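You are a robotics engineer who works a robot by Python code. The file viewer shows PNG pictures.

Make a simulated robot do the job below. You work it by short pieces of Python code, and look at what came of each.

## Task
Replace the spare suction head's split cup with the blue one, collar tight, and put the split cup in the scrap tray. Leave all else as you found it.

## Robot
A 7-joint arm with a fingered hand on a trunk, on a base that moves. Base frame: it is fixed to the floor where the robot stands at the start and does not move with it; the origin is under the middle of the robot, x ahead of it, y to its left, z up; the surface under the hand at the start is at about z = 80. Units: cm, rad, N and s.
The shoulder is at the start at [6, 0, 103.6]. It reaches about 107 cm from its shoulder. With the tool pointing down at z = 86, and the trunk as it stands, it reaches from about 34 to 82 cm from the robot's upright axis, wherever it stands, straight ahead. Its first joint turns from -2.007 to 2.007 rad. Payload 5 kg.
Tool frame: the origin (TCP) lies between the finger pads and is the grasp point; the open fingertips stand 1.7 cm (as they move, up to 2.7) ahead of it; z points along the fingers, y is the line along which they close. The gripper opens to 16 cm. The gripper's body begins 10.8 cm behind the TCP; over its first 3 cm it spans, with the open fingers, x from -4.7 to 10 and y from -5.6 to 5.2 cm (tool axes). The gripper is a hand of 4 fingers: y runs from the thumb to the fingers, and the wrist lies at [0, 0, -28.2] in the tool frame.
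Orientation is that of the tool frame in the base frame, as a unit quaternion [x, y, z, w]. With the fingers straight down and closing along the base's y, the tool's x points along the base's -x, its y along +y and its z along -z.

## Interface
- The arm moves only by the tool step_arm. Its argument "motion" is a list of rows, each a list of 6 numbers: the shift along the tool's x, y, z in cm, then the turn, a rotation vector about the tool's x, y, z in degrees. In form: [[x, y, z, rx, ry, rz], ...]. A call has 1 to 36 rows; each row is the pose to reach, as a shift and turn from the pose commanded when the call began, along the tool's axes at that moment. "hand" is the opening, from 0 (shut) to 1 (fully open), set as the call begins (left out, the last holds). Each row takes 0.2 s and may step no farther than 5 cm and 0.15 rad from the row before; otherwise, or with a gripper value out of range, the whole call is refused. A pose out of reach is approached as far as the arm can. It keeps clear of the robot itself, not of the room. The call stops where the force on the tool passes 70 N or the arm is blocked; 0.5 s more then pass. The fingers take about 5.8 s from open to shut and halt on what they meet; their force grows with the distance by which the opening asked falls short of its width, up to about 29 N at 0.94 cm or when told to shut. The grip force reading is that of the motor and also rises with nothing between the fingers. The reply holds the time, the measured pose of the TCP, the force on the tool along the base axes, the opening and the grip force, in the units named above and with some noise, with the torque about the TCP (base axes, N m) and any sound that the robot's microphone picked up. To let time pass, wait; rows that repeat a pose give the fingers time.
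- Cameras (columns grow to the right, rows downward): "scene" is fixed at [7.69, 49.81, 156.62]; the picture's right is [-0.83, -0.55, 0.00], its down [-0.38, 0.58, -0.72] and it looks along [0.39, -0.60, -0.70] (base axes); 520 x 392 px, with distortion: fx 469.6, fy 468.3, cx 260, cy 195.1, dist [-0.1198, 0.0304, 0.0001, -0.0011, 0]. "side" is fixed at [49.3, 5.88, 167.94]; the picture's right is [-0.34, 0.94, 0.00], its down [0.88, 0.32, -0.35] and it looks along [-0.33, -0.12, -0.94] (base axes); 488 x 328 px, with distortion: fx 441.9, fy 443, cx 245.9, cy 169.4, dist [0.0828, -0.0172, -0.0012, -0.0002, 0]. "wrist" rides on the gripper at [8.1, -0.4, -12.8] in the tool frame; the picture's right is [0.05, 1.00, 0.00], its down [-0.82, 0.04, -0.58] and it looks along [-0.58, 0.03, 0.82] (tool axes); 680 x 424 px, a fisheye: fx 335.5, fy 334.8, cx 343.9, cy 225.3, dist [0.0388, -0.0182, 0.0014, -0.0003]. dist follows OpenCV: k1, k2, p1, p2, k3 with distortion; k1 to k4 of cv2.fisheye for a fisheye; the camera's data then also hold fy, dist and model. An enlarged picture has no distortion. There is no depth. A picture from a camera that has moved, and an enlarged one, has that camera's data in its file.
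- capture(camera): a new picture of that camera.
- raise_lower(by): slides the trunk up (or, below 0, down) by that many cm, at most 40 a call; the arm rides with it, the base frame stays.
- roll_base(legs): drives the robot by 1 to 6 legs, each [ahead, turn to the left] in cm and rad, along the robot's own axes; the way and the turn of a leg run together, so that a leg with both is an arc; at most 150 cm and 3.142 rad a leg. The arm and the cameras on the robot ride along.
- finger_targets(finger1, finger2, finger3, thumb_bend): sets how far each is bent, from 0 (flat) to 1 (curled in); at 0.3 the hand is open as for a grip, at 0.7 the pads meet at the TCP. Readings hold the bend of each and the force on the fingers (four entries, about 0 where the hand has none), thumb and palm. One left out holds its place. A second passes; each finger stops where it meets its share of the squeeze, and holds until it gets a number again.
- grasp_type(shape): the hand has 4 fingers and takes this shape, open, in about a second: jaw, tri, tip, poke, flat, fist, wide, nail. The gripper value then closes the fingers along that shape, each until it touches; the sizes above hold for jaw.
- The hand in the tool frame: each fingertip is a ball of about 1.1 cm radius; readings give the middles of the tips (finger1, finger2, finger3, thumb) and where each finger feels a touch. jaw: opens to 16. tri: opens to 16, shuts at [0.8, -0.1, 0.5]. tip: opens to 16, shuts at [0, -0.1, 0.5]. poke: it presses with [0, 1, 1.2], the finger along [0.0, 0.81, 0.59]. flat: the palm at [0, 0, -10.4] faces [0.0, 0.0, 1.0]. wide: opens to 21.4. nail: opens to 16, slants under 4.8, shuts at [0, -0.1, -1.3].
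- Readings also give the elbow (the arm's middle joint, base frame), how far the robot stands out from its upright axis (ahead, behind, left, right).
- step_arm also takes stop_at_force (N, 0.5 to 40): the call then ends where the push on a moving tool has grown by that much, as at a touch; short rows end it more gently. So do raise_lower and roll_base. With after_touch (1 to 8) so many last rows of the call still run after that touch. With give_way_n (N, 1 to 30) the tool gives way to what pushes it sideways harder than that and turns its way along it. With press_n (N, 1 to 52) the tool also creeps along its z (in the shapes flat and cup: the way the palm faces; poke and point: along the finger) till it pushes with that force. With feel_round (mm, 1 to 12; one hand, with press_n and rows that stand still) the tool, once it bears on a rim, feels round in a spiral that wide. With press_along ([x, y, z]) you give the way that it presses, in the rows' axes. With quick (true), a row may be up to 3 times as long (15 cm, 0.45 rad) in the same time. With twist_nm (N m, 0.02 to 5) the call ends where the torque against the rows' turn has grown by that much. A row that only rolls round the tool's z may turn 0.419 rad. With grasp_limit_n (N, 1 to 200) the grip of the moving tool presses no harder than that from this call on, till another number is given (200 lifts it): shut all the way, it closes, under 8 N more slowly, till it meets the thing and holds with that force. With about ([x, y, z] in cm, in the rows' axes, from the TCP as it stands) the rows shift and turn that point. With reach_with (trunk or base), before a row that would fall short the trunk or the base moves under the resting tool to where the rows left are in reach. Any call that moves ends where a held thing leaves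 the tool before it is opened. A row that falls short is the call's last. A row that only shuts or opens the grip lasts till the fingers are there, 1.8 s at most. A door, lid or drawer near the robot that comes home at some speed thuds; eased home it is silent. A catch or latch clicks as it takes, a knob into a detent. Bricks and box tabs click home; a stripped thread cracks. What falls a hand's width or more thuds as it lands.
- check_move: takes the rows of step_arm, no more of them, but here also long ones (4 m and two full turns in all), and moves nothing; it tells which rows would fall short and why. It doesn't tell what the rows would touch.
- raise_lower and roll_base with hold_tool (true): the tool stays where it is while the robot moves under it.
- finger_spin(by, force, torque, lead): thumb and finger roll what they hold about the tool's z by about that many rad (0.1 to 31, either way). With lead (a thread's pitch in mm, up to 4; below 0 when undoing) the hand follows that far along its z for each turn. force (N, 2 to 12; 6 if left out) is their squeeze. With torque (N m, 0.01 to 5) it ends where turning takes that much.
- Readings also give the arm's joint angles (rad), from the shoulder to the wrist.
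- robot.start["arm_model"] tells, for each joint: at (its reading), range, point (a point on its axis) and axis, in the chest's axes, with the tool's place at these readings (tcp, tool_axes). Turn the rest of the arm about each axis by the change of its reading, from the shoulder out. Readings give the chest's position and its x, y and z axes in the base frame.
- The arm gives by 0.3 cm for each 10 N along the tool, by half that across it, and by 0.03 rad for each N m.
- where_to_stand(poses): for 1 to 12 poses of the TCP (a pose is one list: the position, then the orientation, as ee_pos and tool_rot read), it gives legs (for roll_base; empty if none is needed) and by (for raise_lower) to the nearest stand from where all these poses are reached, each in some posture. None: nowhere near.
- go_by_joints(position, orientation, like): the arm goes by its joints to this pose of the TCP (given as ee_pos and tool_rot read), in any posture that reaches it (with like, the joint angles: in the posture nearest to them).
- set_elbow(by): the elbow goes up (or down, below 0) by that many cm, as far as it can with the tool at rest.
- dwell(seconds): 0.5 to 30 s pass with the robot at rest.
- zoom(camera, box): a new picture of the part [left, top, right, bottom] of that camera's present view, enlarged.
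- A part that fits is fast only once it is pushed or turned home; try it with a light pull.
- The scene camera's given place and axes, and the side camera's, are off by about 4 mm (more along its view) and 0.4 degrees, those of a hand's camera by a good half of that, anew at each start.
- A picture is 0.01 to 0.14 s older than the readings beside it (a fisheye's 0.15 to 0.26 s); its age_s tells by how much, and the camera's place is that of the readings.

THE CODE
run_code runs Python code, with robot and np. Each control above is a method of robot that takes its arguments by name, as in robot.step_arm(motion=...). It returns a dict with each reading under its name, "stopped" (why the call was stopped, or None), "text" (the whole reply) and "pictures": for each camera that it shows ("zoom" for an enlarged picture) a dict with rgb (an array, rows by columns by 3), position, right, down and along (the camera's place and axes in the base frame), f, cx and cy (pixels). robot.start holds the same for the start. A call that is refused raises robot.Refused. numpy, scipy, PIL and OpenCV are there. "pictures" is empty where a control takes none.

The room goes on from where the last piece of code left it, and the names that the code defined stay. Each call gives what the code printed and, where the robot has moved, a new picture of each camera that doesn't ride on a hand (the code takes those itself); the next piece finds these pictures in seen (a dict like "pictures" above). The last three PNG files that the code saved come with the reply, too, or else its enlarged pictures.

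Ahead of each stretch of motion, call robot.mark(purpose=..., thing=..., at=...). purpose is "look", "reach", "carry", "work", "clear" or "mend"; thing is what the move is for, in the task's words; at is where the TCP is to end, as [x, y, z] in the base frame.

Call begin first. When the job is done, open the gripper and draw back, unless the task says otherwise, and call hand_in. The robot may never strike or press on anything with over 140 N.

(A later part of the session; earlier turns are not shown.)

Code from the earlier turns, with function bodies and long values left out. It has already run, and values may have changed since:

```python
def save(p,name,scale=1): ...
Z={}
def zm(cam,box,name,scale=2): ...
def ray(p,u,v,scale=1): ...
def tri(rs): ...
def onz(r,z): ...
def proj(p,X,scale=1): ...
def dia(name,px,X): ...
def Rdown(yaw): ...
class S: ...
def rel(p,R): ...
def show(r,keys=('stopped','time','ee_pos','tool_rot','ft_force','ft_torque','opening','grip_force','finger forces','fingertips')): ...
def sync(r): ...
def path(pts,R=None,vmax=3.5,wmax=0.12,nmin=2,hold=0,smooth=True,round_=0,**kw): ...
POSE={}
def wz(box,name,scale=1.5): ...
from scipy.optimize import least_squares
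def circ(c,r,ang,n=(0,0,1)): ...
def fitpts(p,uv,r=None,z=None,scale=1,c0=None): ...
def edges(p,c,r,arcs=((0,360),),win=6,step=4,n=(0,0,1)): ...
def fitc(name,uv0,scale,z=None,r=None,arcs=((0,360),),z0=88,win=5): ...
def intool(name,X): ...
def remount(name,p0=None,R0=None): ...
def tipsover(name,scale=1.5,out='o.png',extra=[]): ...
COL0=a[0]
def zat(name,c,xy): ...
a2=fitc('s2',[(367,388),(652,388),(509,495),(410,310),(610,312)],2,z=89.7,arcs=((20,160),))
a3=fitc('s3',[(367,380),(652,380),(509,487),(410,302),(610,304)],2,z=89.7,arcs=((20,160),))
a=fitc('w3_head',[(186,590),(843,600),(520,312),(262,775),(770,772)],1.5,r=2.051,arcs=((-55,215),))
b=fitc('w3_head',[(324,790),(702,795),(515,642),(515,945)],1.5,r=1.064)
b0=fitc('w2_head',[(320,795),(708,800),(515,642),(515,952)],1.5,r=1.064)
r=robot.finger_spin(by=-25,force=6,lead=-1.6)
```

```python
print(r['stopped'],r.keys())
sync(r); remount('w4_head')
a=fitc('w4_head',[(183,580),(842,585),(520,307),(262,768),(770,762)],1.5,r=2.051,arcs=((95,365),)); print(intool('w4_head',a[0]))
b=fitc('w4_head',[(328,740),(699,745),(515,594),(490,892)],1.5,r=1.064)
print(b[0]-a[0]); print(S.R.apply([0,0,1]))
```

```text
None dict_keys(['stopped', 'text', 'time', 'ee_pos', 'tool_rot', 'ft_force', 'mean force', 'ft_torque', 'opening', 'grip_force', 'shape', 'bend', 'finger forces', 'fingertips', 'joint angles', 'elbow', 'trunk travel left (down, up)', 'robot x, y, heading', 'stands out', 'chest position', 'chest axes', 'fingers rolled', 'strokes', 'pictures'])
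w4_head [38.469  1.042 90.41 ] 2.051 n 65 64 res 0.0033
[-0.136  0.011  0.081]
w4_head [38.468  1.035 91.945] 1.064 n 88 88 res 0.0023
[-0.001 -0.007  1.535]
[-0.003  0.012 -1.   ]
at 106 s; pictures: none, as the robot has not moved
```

```python
robot.mark(purpose='work',thing='collar',at=[38.35,0.95,90.8])
r=robot.finger_spin(by=-15,force=6,lead=-1.5); S.last=r; show(r)
p=wz([275,130,405,265],'w5_head')
zm('scene',[235,205,305,265],'s5')
```

```text
time: 121.3
ee_pos: [38.39, 0.93, 90.9]
tool_rot: [-0.423, 0.906, 0.006, 0.0]
ft_force: [0.2, 0.0, 0.2]
ft_torque: [-0.01, -0.02, -0.02]
opening: 3.51
grip_force: 6.1
shape: tip
bend: [0.24, 0.61, 0.26, 0.61]
finger forces: [0.0, 6.0, 0.0, 0.0, 6.0, 0.1]
fingertips: [[2.97, 9.81, 0.35], [0.0, 2.72, 0.64], [-2.95, 9.57, 0.41], [0.03, -3.04, 0.42]]
touch: [-, [0.12, 2.06, 0.6], -, [-0.08, -2.02, 0.39]]
joint angles: [-0.141, -0.087, -0.115, 2.389, -0.26, 0.986, -2.681]
elbow: [6.44, -0.71, 142.19]
trunk travel left (down, up): [-64.5, 34.5]
robot x, y, heading: [0.13, -0.06, 0.002]
stands out: [45.7, 30.2, 34.5, 34.5]
chest position: [0.02, 0.11, 103.45]
chest axes: [[1.0, 0.0, 0.0], [0.0, 1.0, -0.0001], [0.0, 0.0001, 1.0]]
fingers rolled: -3.142
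strokes: 2
stopped: it has come off its thread and is still held
at 121 s; pictures: scene, side, w5_head.png, s5.png
```

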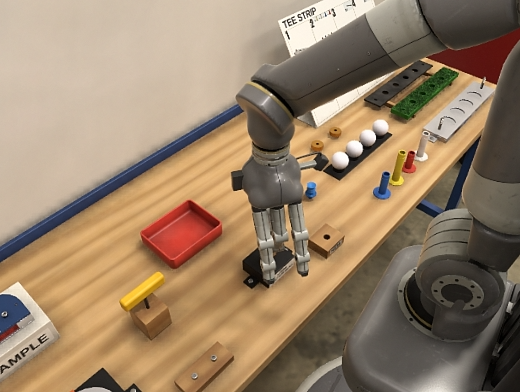

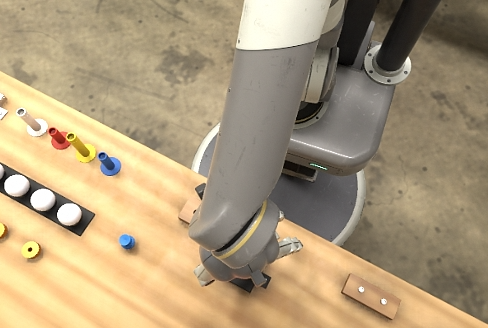

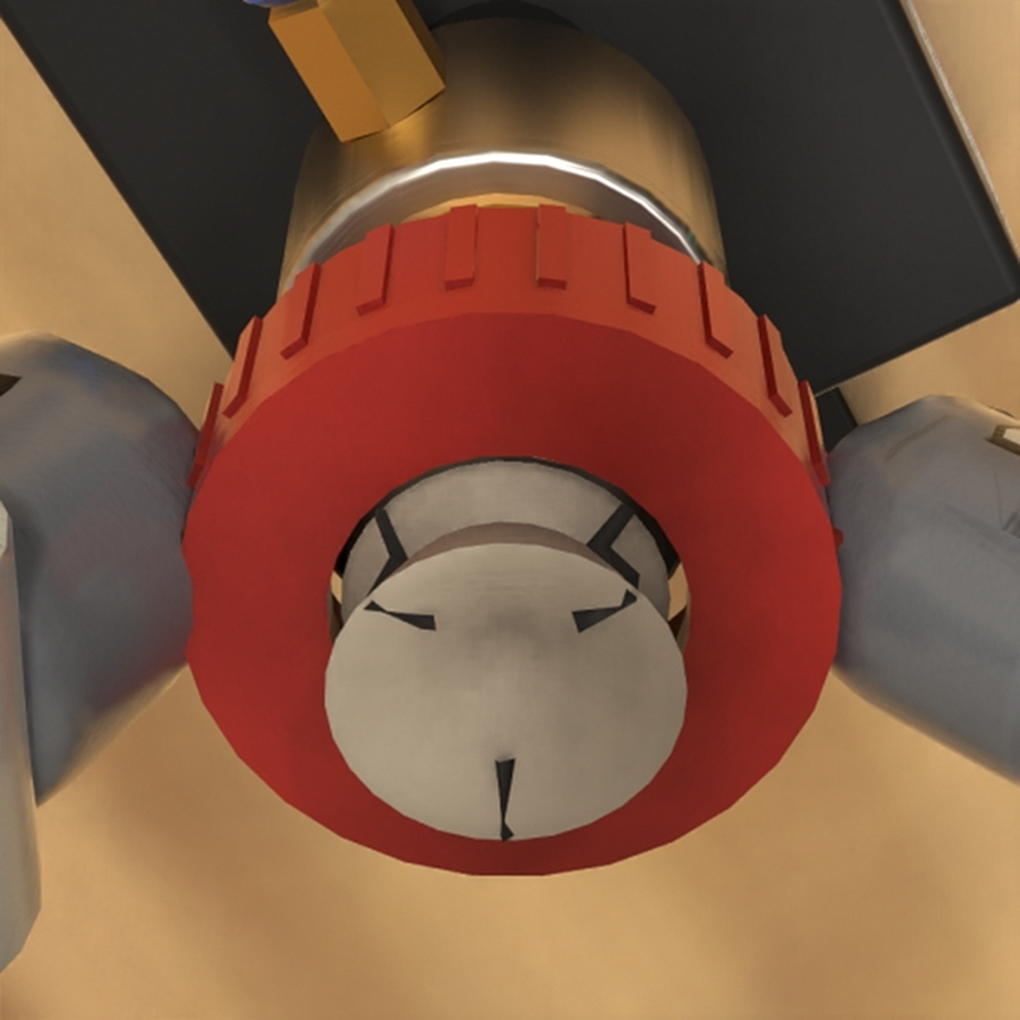

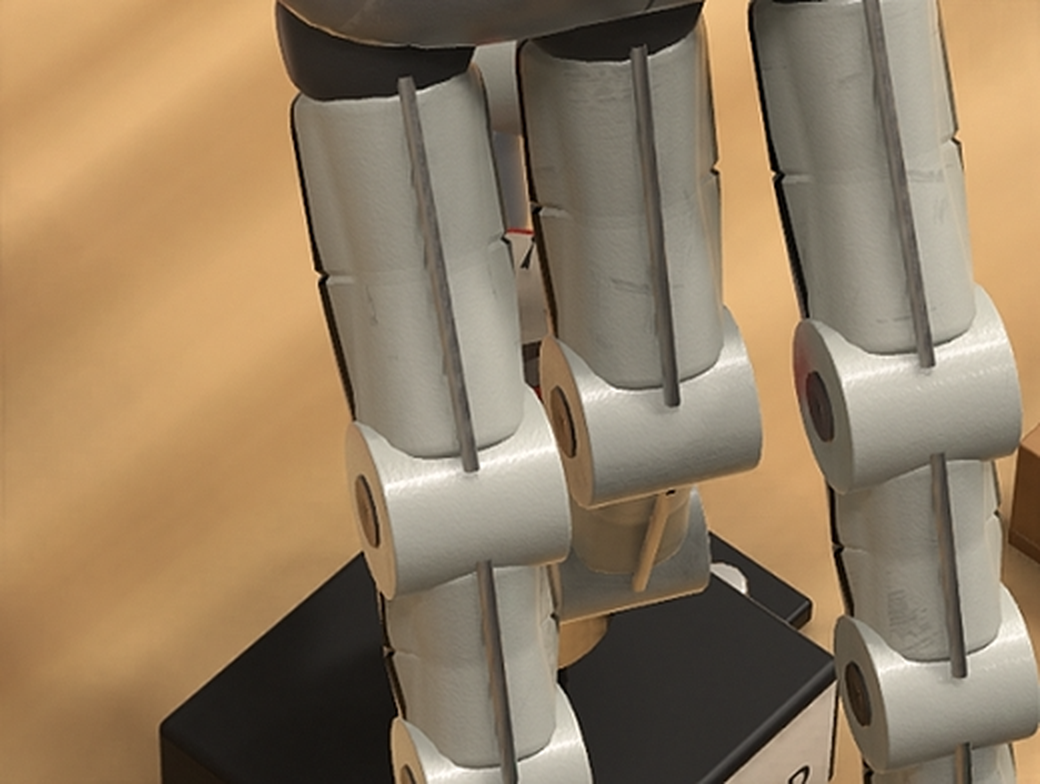

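```python
sync(r); CAMP=np.array([8.21,-0.27,-13.0])
remount('w5_head')
a=fitc('w5_head',[(183,560),(840,590),(510,313),(287,803),(760,760),(510,876)],1.5,r=2.051); print(intool('w5_head',a[0]))
b=fitc('w5_head',[(325,690),(687,692),(510,542),(490,839)],1.5,r=1.064); print(b[0]-a[0])
robot.mark(purpose='carry',thing='collar',at=[46,-9,81.7])
r=path([S.p+[0,0,4.2]],vmax=0.8,stop_at_force=6); show(r)
p=wz([255,100,425,270],'w6_head')
```

```text
w5_head [38.379  0.894 91.152] 2.051 n 85 85 res 0.0091
[ 0.034 -0.012 -0.252]
w5_head [38.403  0.888 92.015] 1.064 n 89 89 res 0.002
[ 0.025 -0.006  0.863]
time: 123.6
ee_pos: [38.29, 1.11, 95.11]
tool_rot: [-0.423, 0.906, 0.006, 0.0]
ft_force: [0.5, -0.9, -0.8]
ft_torque: [-0.02, 0.01, -0.04]
opening: 3.45
grip_force: 29.1
shape: tip
bend: [0.27, 0.62, 0.27, 0.61]
finger forces: [0.0, 26.5, 0.0, 0.0, 26.5, 0.0]
fingertips: [[2.94, 9.51, 0.36], [-0.03, 2.74, 0.66], [-3.0, 9.48, 0.39], [-0.02, -2.94, 0.48]]
touch: [-, [0.03, 1.96, 0.55], -, [-0.15, -2.02, 0.45]]
joint angles: [-0.143, -0.157, -0.113, 2.33, -0.316, 1.14, -2.717]
elbow: [3.89, -0.97, 142.47]
joints allow a turn about the tool's z of: [6.109, -0.349]
trunk travel left (down, up): [-64.5, 34.5]
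robot x, y, heading: [0.13, -0.06, 0.002]
stands out: [45.7, 30.2, 34.5, 34.5]
chest position: [0.03, 0.1, 103.45]
chest axes: [[1.0, 0.0, -0.0001], [0.0, 1.0, 0.0], [0.0001, 0.0, 1.0]]
at 124 s; pictures: scene, side, w6_head.png
```

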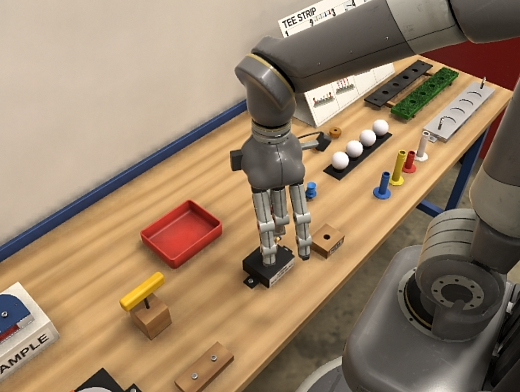

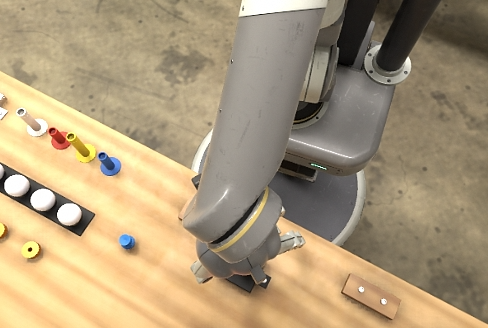

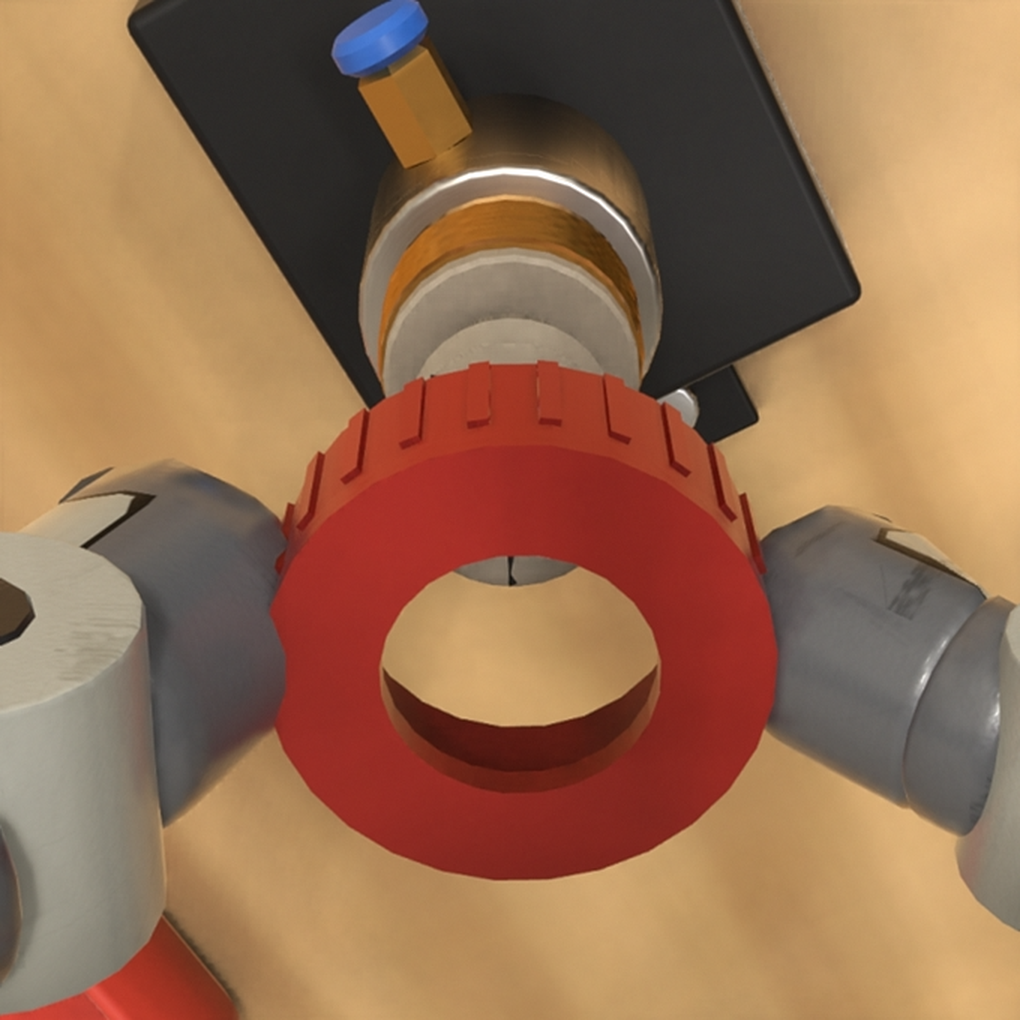

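```python
r=path([[47,-10,95],[47,-10,82.8]],Rdown(-100),round_=7,wmax=0.145,grasp_limit_n=12); print(r['stopped'],r['ee_pos'],r['opening'],r['grip_force'])
r=path([[47,-10,81.3]],vmax=0.15,smooth=False,stop_at_force=2.5); show(r)
p=wz([255,100,425,270],'w7')
uv=proj(robot.start['pictures']['scene'],[47,-10,81])[0]
zm('scene',[int(uv[0]-35),int(uv[1]-30),int(uv[0]+35),int(uv[1]+25)],'s7')
```

```text
None [46.92, -9.77, 82.91] 3.37 12.2
time: 131.8
ee_pos: [47.01, -9.79, 81.93]
tool_rot: [0.765, 0.644, 0.001, 0.001]
ft_force: [0.1, -0.3, 1.3]
ft_torque: [-0.02, 0.02, 0.01]
opening: 3.37
grip_force: 12.3
shape: tip
bend: [0.27, 0.61, 0.26, 0.61]
finger forces: [0.0, 11.8, 0.1, 0.0, 12.7, 0.0]
fingertips: [[3.08, 9.4, 0.48], [-0.01, 2.78, 0.59], [-3.06, 9.43, 0.48], [-0.05, -3.06, 0.36]]
touch: [-, [0.1, 2.06, 0.58], -, [-0.13, -2.1, 0.48]]
joint angles: [-0.058, 0.321, -0.325, 2.196, -0.024, 0.75, -0.41]
elbow: [21.78, -0.47, 138.95]
joints allow a turn about the tool's z of: [5.411, -3.316]
trunk travel left (down, up): [-64.5, 34.5]
robot x, y, heading: [0.13, -0.06, 0.002]
stands out: [58.2, 30.2, 34.5, 34.5]
chest position: [0.03, 0.1, 103.45]
chest axes: [[1.0, 0.0, -0.0001], [0.0, 1.0, 0.0], [0.0001, 0.0, 1.0]]
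stopped in row 9: the force on the tool changed by as much as was asked; the commanded pose now lies on the row's line, as far along as the tool got
at 132 s; pictures: scene, side, w7.png, s7.png
```

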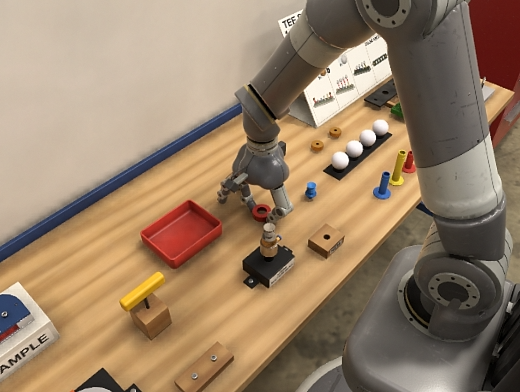

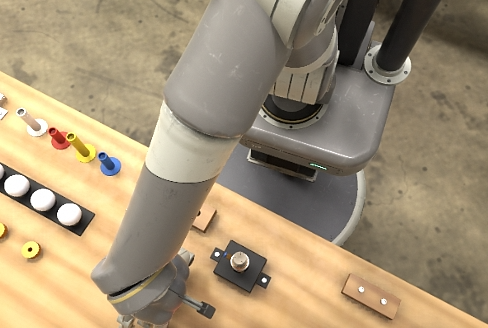

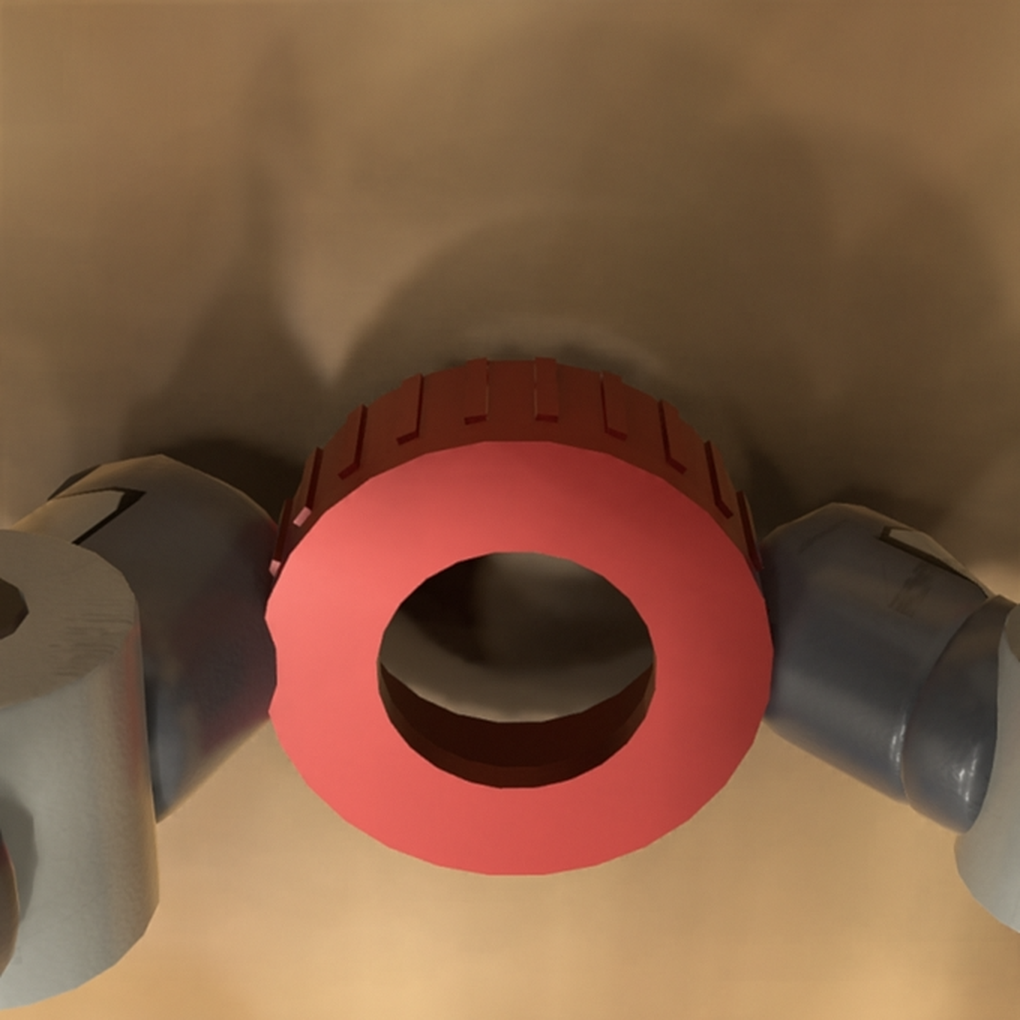

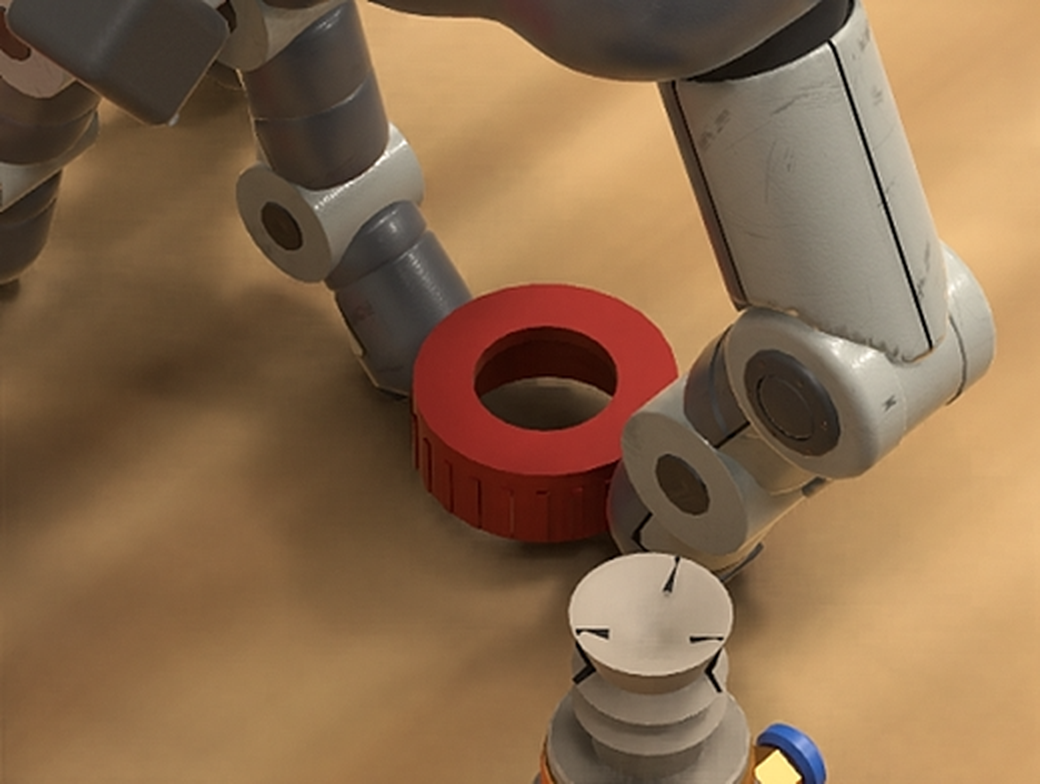

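```python
S.p=np.array([47,-10,81.9]); S.R=Rdown(-100)
remount('w7')
a=fitc('w7',[(378,665),(656,670),(517,551),(517,788)],1.5,r=1.12,z0=82); print(intool('w7',a[0]))
w=robot.capture(camera='wrist')['pictures']['wrist']; save(w,'w.png',1.5)
def wzat(X,half,name):
    Z['_']=Z['w1']; POSE['_']=(0,0,0); q=remount('_'); u,v=proj(q,X)[0]
    box=[int(max(0,u-half)),int(max(0,v-half)),int(min(680,u+half)),int(min(424,v+half))]
    wz(box,name); return remount(name)
def szat(X,half,name,cam='scene'):
    u,v=proj(robot.start['pictures'][cam],X)[0]
    return zm(cam,[int(u-half*1.33),int(v-half),int(u+half*1.33),int(v+half)],name)
p=wzat([41.1,-21.5,82],35,'w7_blue')
b=fitc('w7_blue',proj(p,circ([41.1,-21.5,83.8],1.064,np.arange(6))),1,r=1.064,win=25,z0=83.8); print(intool('w7_blue',b[0]))
szat([46,-10,80.5],16,'s7b')
```

```text
w7 [47.039 -9.982 82.138] 1.12 n 90 90 res 0.003
[ 0.025  0.035 -0.238]
w7_blue [ 41.046 -21.496  83.887] 1.064 n 89 89 res 0.0021
[-12.355  -3.867  -1.987]
at 132 s; pictures: w.png, w7_blue.png, s7b.png
```

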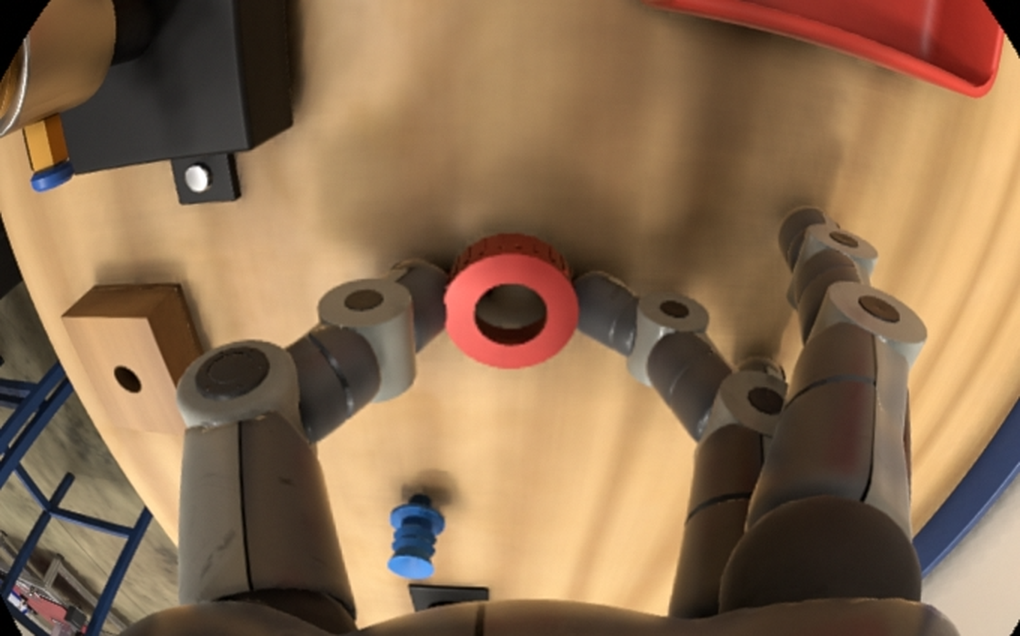

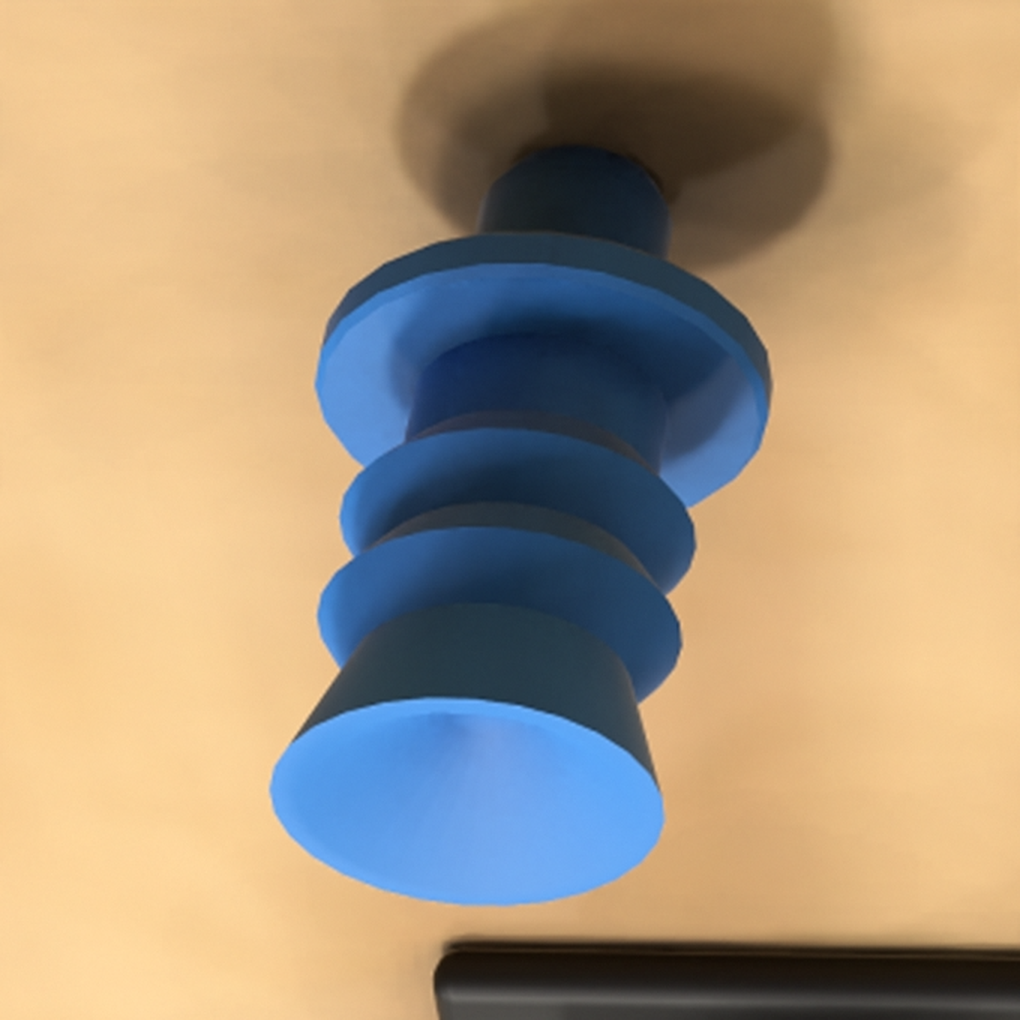

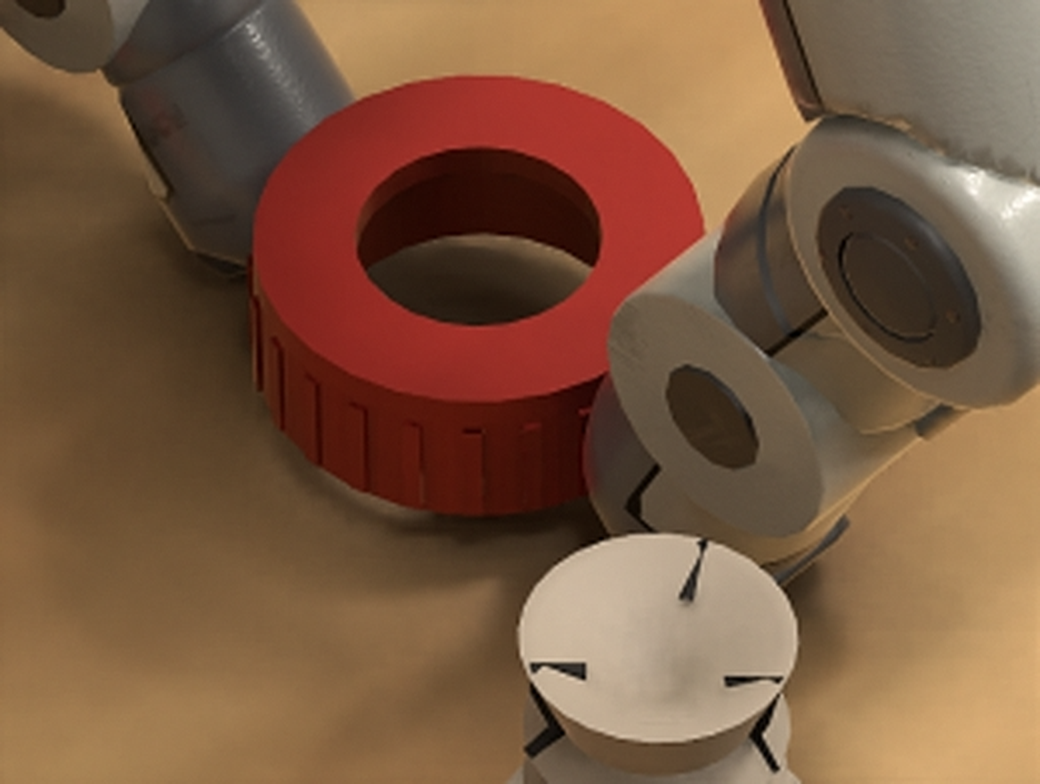

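```python
BL=b[0].copy(); p=Z['w7_blue']
def fitaxis(p,uv,xy,scale=1.5,z0=82):
    rs=[ray(p,u,v,scale) for u,v in uv]
    s=least_squares(lambda x:[np.linalg.norm(onz(q,x[0])[:2]-xy)-x[1] for q in rs],[z0,1]); return s.x
for nm,uv,z0 in (('ridge1',[(318,615),(490,527),(682,640),(380,548),(620,563)],82.9),('ridge2',[(340,515),(510,427),(695,540),(400,447),(635,462)],82.3),('flange top',[(317,385),(530,264),(770,410),(400,291),(700,313)],81.4),('flange bot',[(530,232),(400,256),(700,280),(335,313),(760,345)],81.1),('stem bot',[(575,145),(510,166),(640,167),(485,200),(664,200)],80)):
    x=fitaxis(p,uv,BL[:2],z0=z0); print(nm,x,x[0]-BL[2])
robot.mark(purpose='clear',thing='collar',at=[47,-10,86])
r=path([[47,-10,81.92]],nmin=3,hand=0.33); print(r['stopped'],r['ee_pos'],r['opening'],r['ft_force'])
p=wzat([47,-10,81.2],75,'w8')
```

```text
ridge1 [82.888  1.018] -0.9989289542176749
ridge2 [82.274  1.018] -1.6129280656644056
flange top [81.44   1.336] -2.4464425355922828
flange bot [81.205  1.317] -2.6815768370995983
stem bot [80.052  0.562] -3.834817238950862
None [47.01, -9.79, 81.92] 5.4 [-0.8, 0.0, -0.1]
at 133 s; pictures: scene, side, w8.png
```

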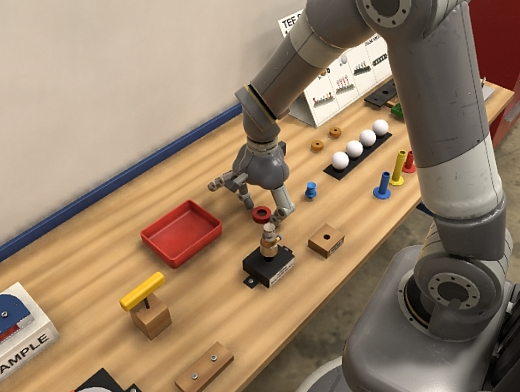

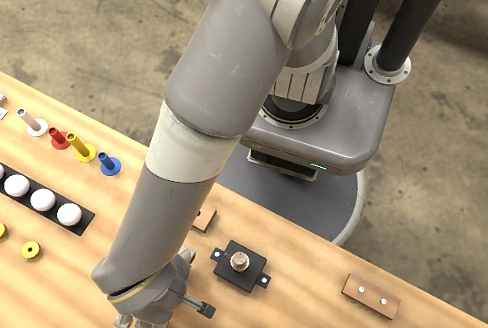

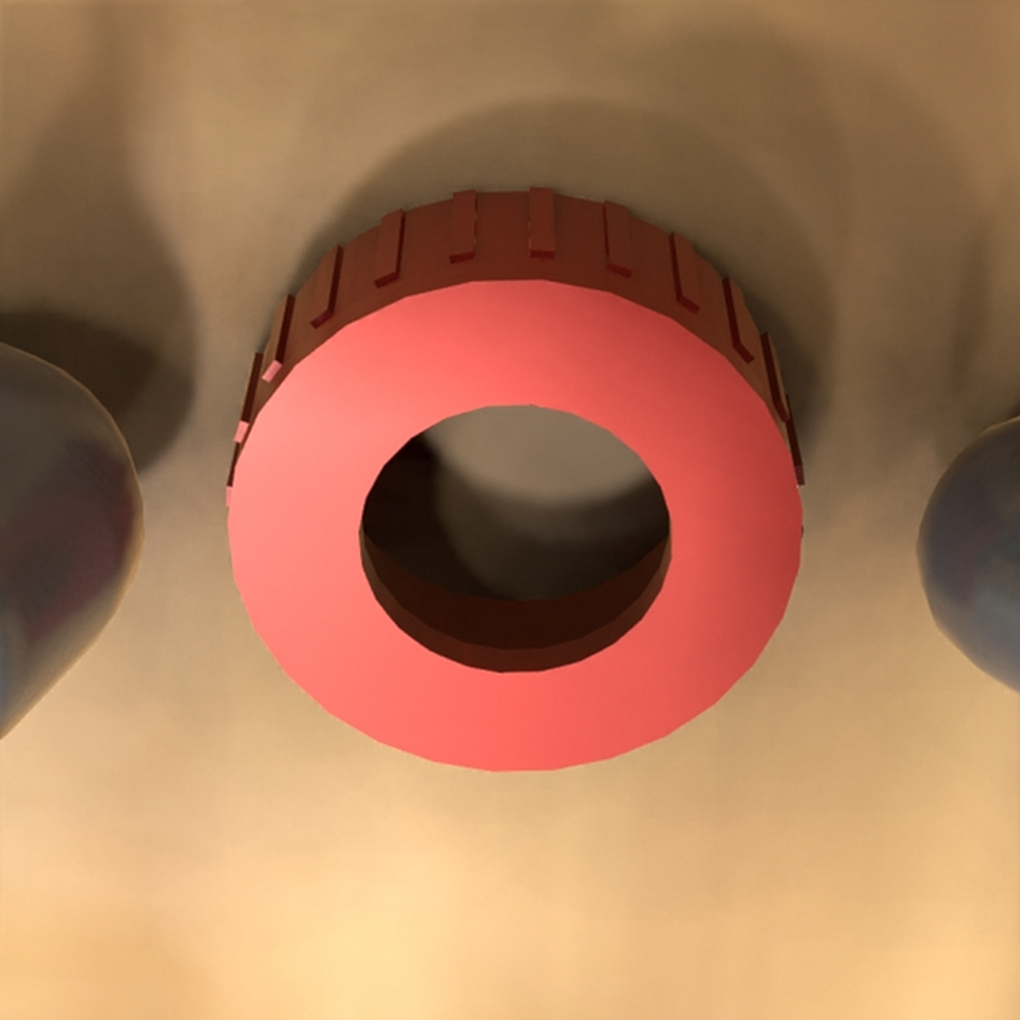

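```python
a=fitc('w8',[(228,520),(802,530),(515,279),(515,771)],1.5,r=2.051,z0=81.5); print(intool('w8',a[0])); COLT=a[0].copy()
robot.mark(purpose='reach',thing='split cup',at=[38.3,1.04,91.4])
r=path([[47,-10,94],[38.3,1.04,97.5],[38.3,1.04,91.4]],round_=6,vmax=3.2); show(r)
p=wzat([38.3,1.04,90.5],70,'w9')
b=fitc('w9',proj(p,circ([38.3,1.04,92.1],1.064,np.arange(6))),1,r=1.064,win=25,z0=92); print(intool('w9',b[0]))
szat([38.3,1,90],22,'s9')
```

```text
w8 [47.024 -9.995 81.518] 2.051 n 89 88 res 0.0032
[0.009 0.022 0.402]
time: 136.6
ee_pos: [38.17, 1.02, 91.32]
tool_rot: [0.765, 0.644, 0.001, 0.001]
ft_force: [-0.1, -0.7, 1.0]
ft_torque: [0.03, 0.02, -0.02]
opening: 5.35
grip_force: 0.0
shape: tip
bend: [0.02, 0.57, 0.01, 0.57]
finger forces: [0.1, 0.0, 0.0, 0.0, 0.0, 0.0]
fingertips: [[3.02, 12.37, -1.5], [0.05, 3.69, 0.53], [-2.97, 12.49, -1.53], [0.03, -3.93, 0.45]]
joint angles: [-0.236, -0.103, -0.194, 2.391, -0.291, 0.991, -0.033]
elbow: [5.84, -1.02, 142.2]
joints allow a turn about the tool's z of: [2.967, -2.967]
trunk travel left (down, up): [-64.5, 34.5]
robot x, y, heading: [0.13, -0.06, 0.002]
stands out: [52.6, 30.2, 34.5, 34.5]
chest position: [0.02, 0.1, 103.45]
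chest axes: [[1.0, 0.0, 0.0], [0.0, 1.0, 0.0], [0.0, 0.0, 1.0]]
w9 [38.383  0.877 91.945] 1.064 n 90 87 res 0.0018
[-0.146  0.11  -0.545]
at 137 s; pictures: scene, side, w9.png, s9.png
```

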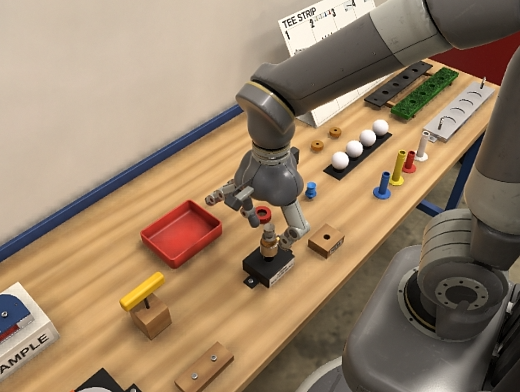

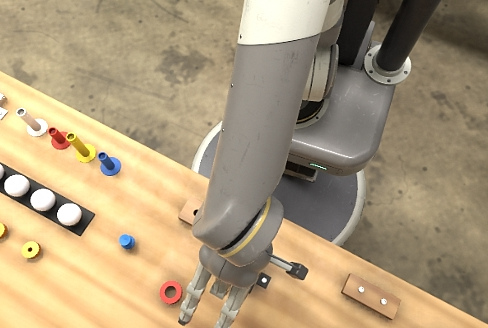

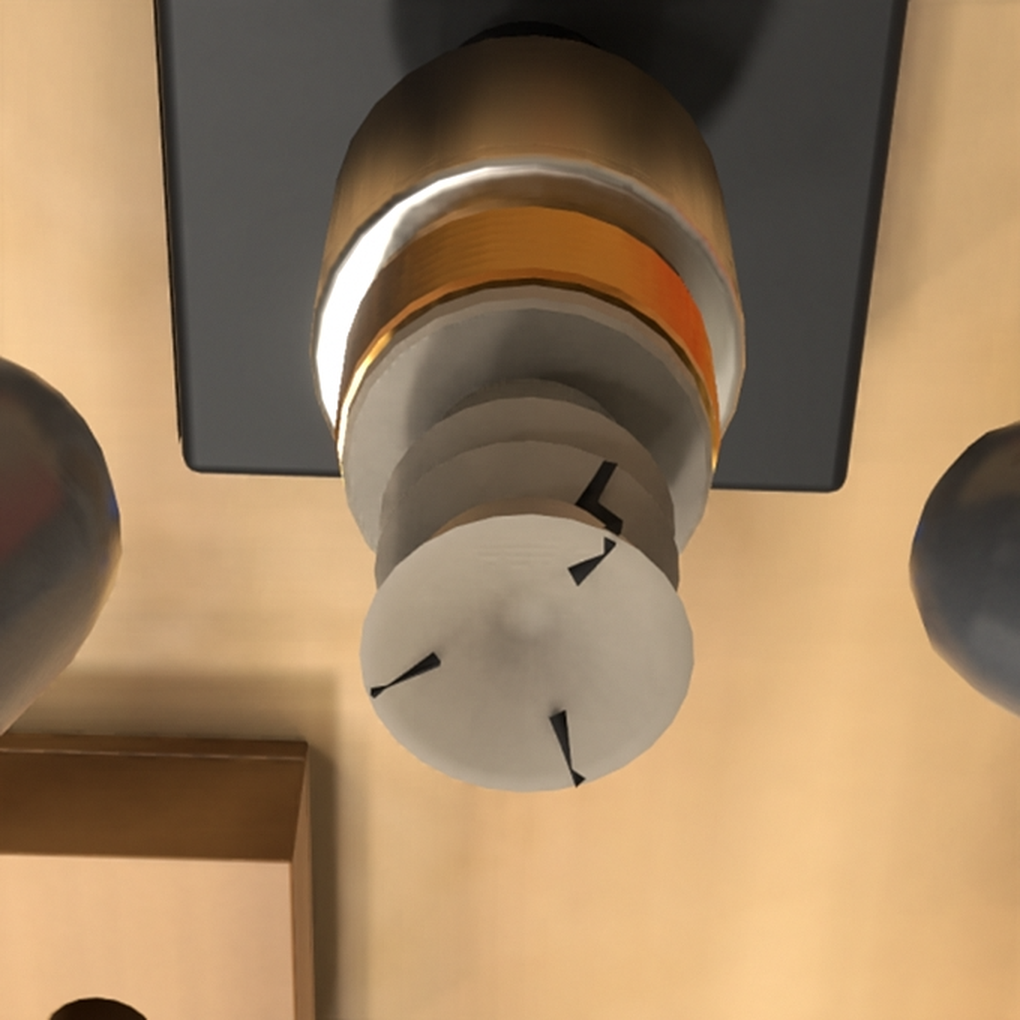

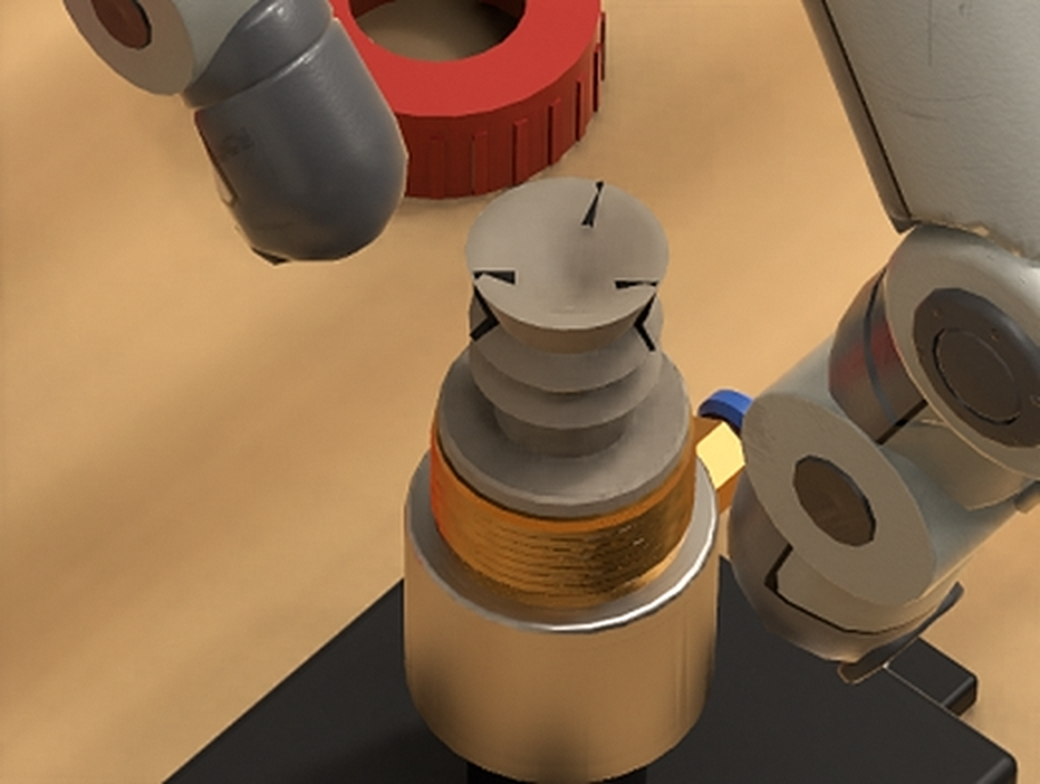

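```python
HEAD=b[0].copy()
r=path([HEAD-[0,0,0.72]],nmin=2,hold=2,hand=0,grasp_limit_n=10); show(r)
p=wzat(HEAD-[0,0,1.5],70,'w10')
b=fitc('w10',proj(p,circ(HEAD,1.064,np.arange(6))),1,r=1.064,win=15,z0=92); print(intool('w10',b[0]))
```

```text
time: 137.8
ee_pos: [38.29, 1.01, 91.28]
tool_rot: [0.765, 0.644, 0.002, 0.001]
ft_force: [0.2, 0.5, 0.9]
mean force: [-0.31, 0.0, -0.04]
ft_torque: [0.01, -0.01, -0.01]
opening: 2.33
grip_force: 0.0
shape: tip
bend: [0.02, 0.64, 0.01, 0.64]
finger forces: [0.0, 0.0, 0.0, 0.1, 0.0, 0.0]
fingertips: [[3.02, 12.37, -1.5], [-0.01, 2.36, 0.67], [-2.97, 12.49, -1.53], [0.05, -2.44, 0.43]]
joint angles: [-0.234, -0.099, -0.195, 2.391, -0.288, 0.986, -0.035]
elbow: [6.45, -0.73, 142.46]
joints allow a turn about the tool's z of: [2.967, -2.967]
trunk travel left (down, up): [-64.5, 34.5]
robot x, y, heading: [0.13, -0.06, 0.002]
stands out: [52.7, 30.2, 34.5, 34.5]
chest position: [0.02, 0.11, 103.45]
chest axes: [[1.0, 0.0, 0.0], [0.0, 1.0, -0.0001], [0.0, 0.0001, 1.0]]
w10 [38.425  0.895 92.055] 1.064 n 90 88 res 0.0023
[ 0.025  0.038 -0.829]
at 138 s; pictures: scene, side, w10.png
```

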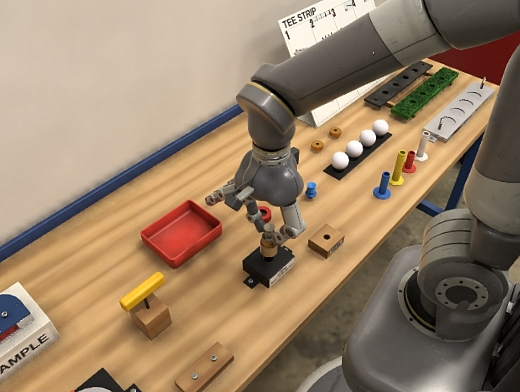

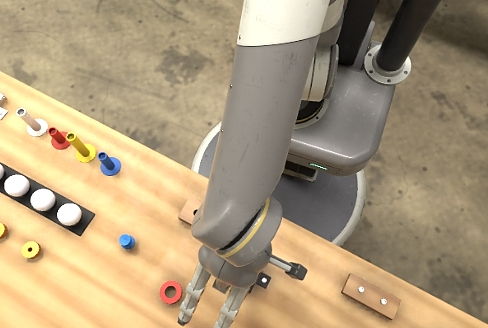

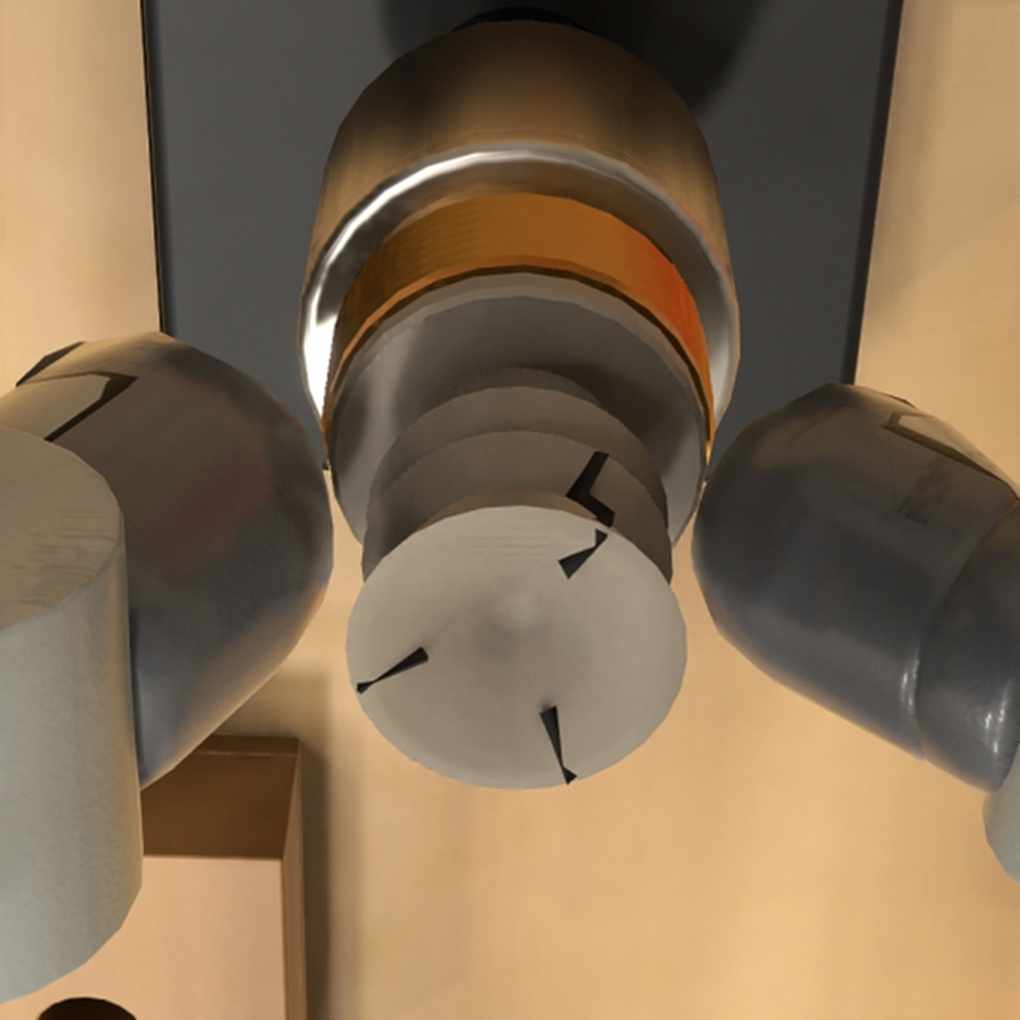

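```python
HEAD=b[0].copy()
def brief(r): print({k:r.get(k) for k in ('stopped','time','ee_pos','ft_force','mean force','opening','grip_force','touch','sound')})
r=robot.step_arm(motion=[[0,0,0,0,0,0]],hand=0); S.last=r; brief(r)
if r['grip_force']>6:
    robot.mark(purpose='work',thing='split cup',at=[float(S.p[0]),float(S.p[1]),94.5])
    r=path([S.p+[0,0,3.2]],vmax=0.5,stop_at_force=15); show(r)
p=wz([255,100,425,270],'w11'); remount('w11')
szat([38.3,1,91],26,'s11')
```

```text
{'stopped': None, 'time': 138.7, 'ee_pos': [38.3, 1.01, 91.27], 'ft_force': [1.6, 0.0, 0.4], 'mean force': [0.07, 0.16, 0.42], 'opening': 1.52, 'grip_force': 9.9, 'touch': [None, [0.07, 1.06, 0.68], None, [0.0, -1.2, 0.35]], 'sound': None}
time: 141.0
ee_pos: [38.23, 1.02, 94.44]
tool_rot: [0.765, 0.644, 0.002, 0.001]
ft_force: [-0.4, 0.1, -0.5]
ft_torque: [0.0, -0.02, -0.03]
opening: 1.5
grip_force: 10.6
shape: tip
bend: [0.27, 0.66, 0.26, 0.66]
finger forces: [0.0, 9.9, 0.0, 0.0, 9.9, 0.0]
fingertips: [[3.02, 9.36, 0.4], [0.03, 1.75, 0.63], [-2.98, 9.54, 0.49], [-0.01, -2.12, 0.42]]
touch: [-, [0.08, 1.03, 0.66], -, [0.1, -0.94, 0.43]]
joint angles: [-0.232, -0.155, -0.187, 2.347, -0.335, 1.107, -0.058]
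elbow: [4.2, -1.36, 142.51]
joints allow a turn about the tool's z of: [3.142, -2.967]
trunk travel left (down, up): [-64.5, 34.5]
robot x, y, heading: [0.13, -0.06, 0.002]
stands out: [49.6, 30.2, 34.5, 34.5]
chest position: [0.02, 0.1, 103.45]
chest axes: [[1.0, 0.0, 0.0001], [0.0, 1.0, 0.0], [-0.0001, 0.0, 1.0]]
at 141 s; pictures: scene, side, w11.png, s11.png
```

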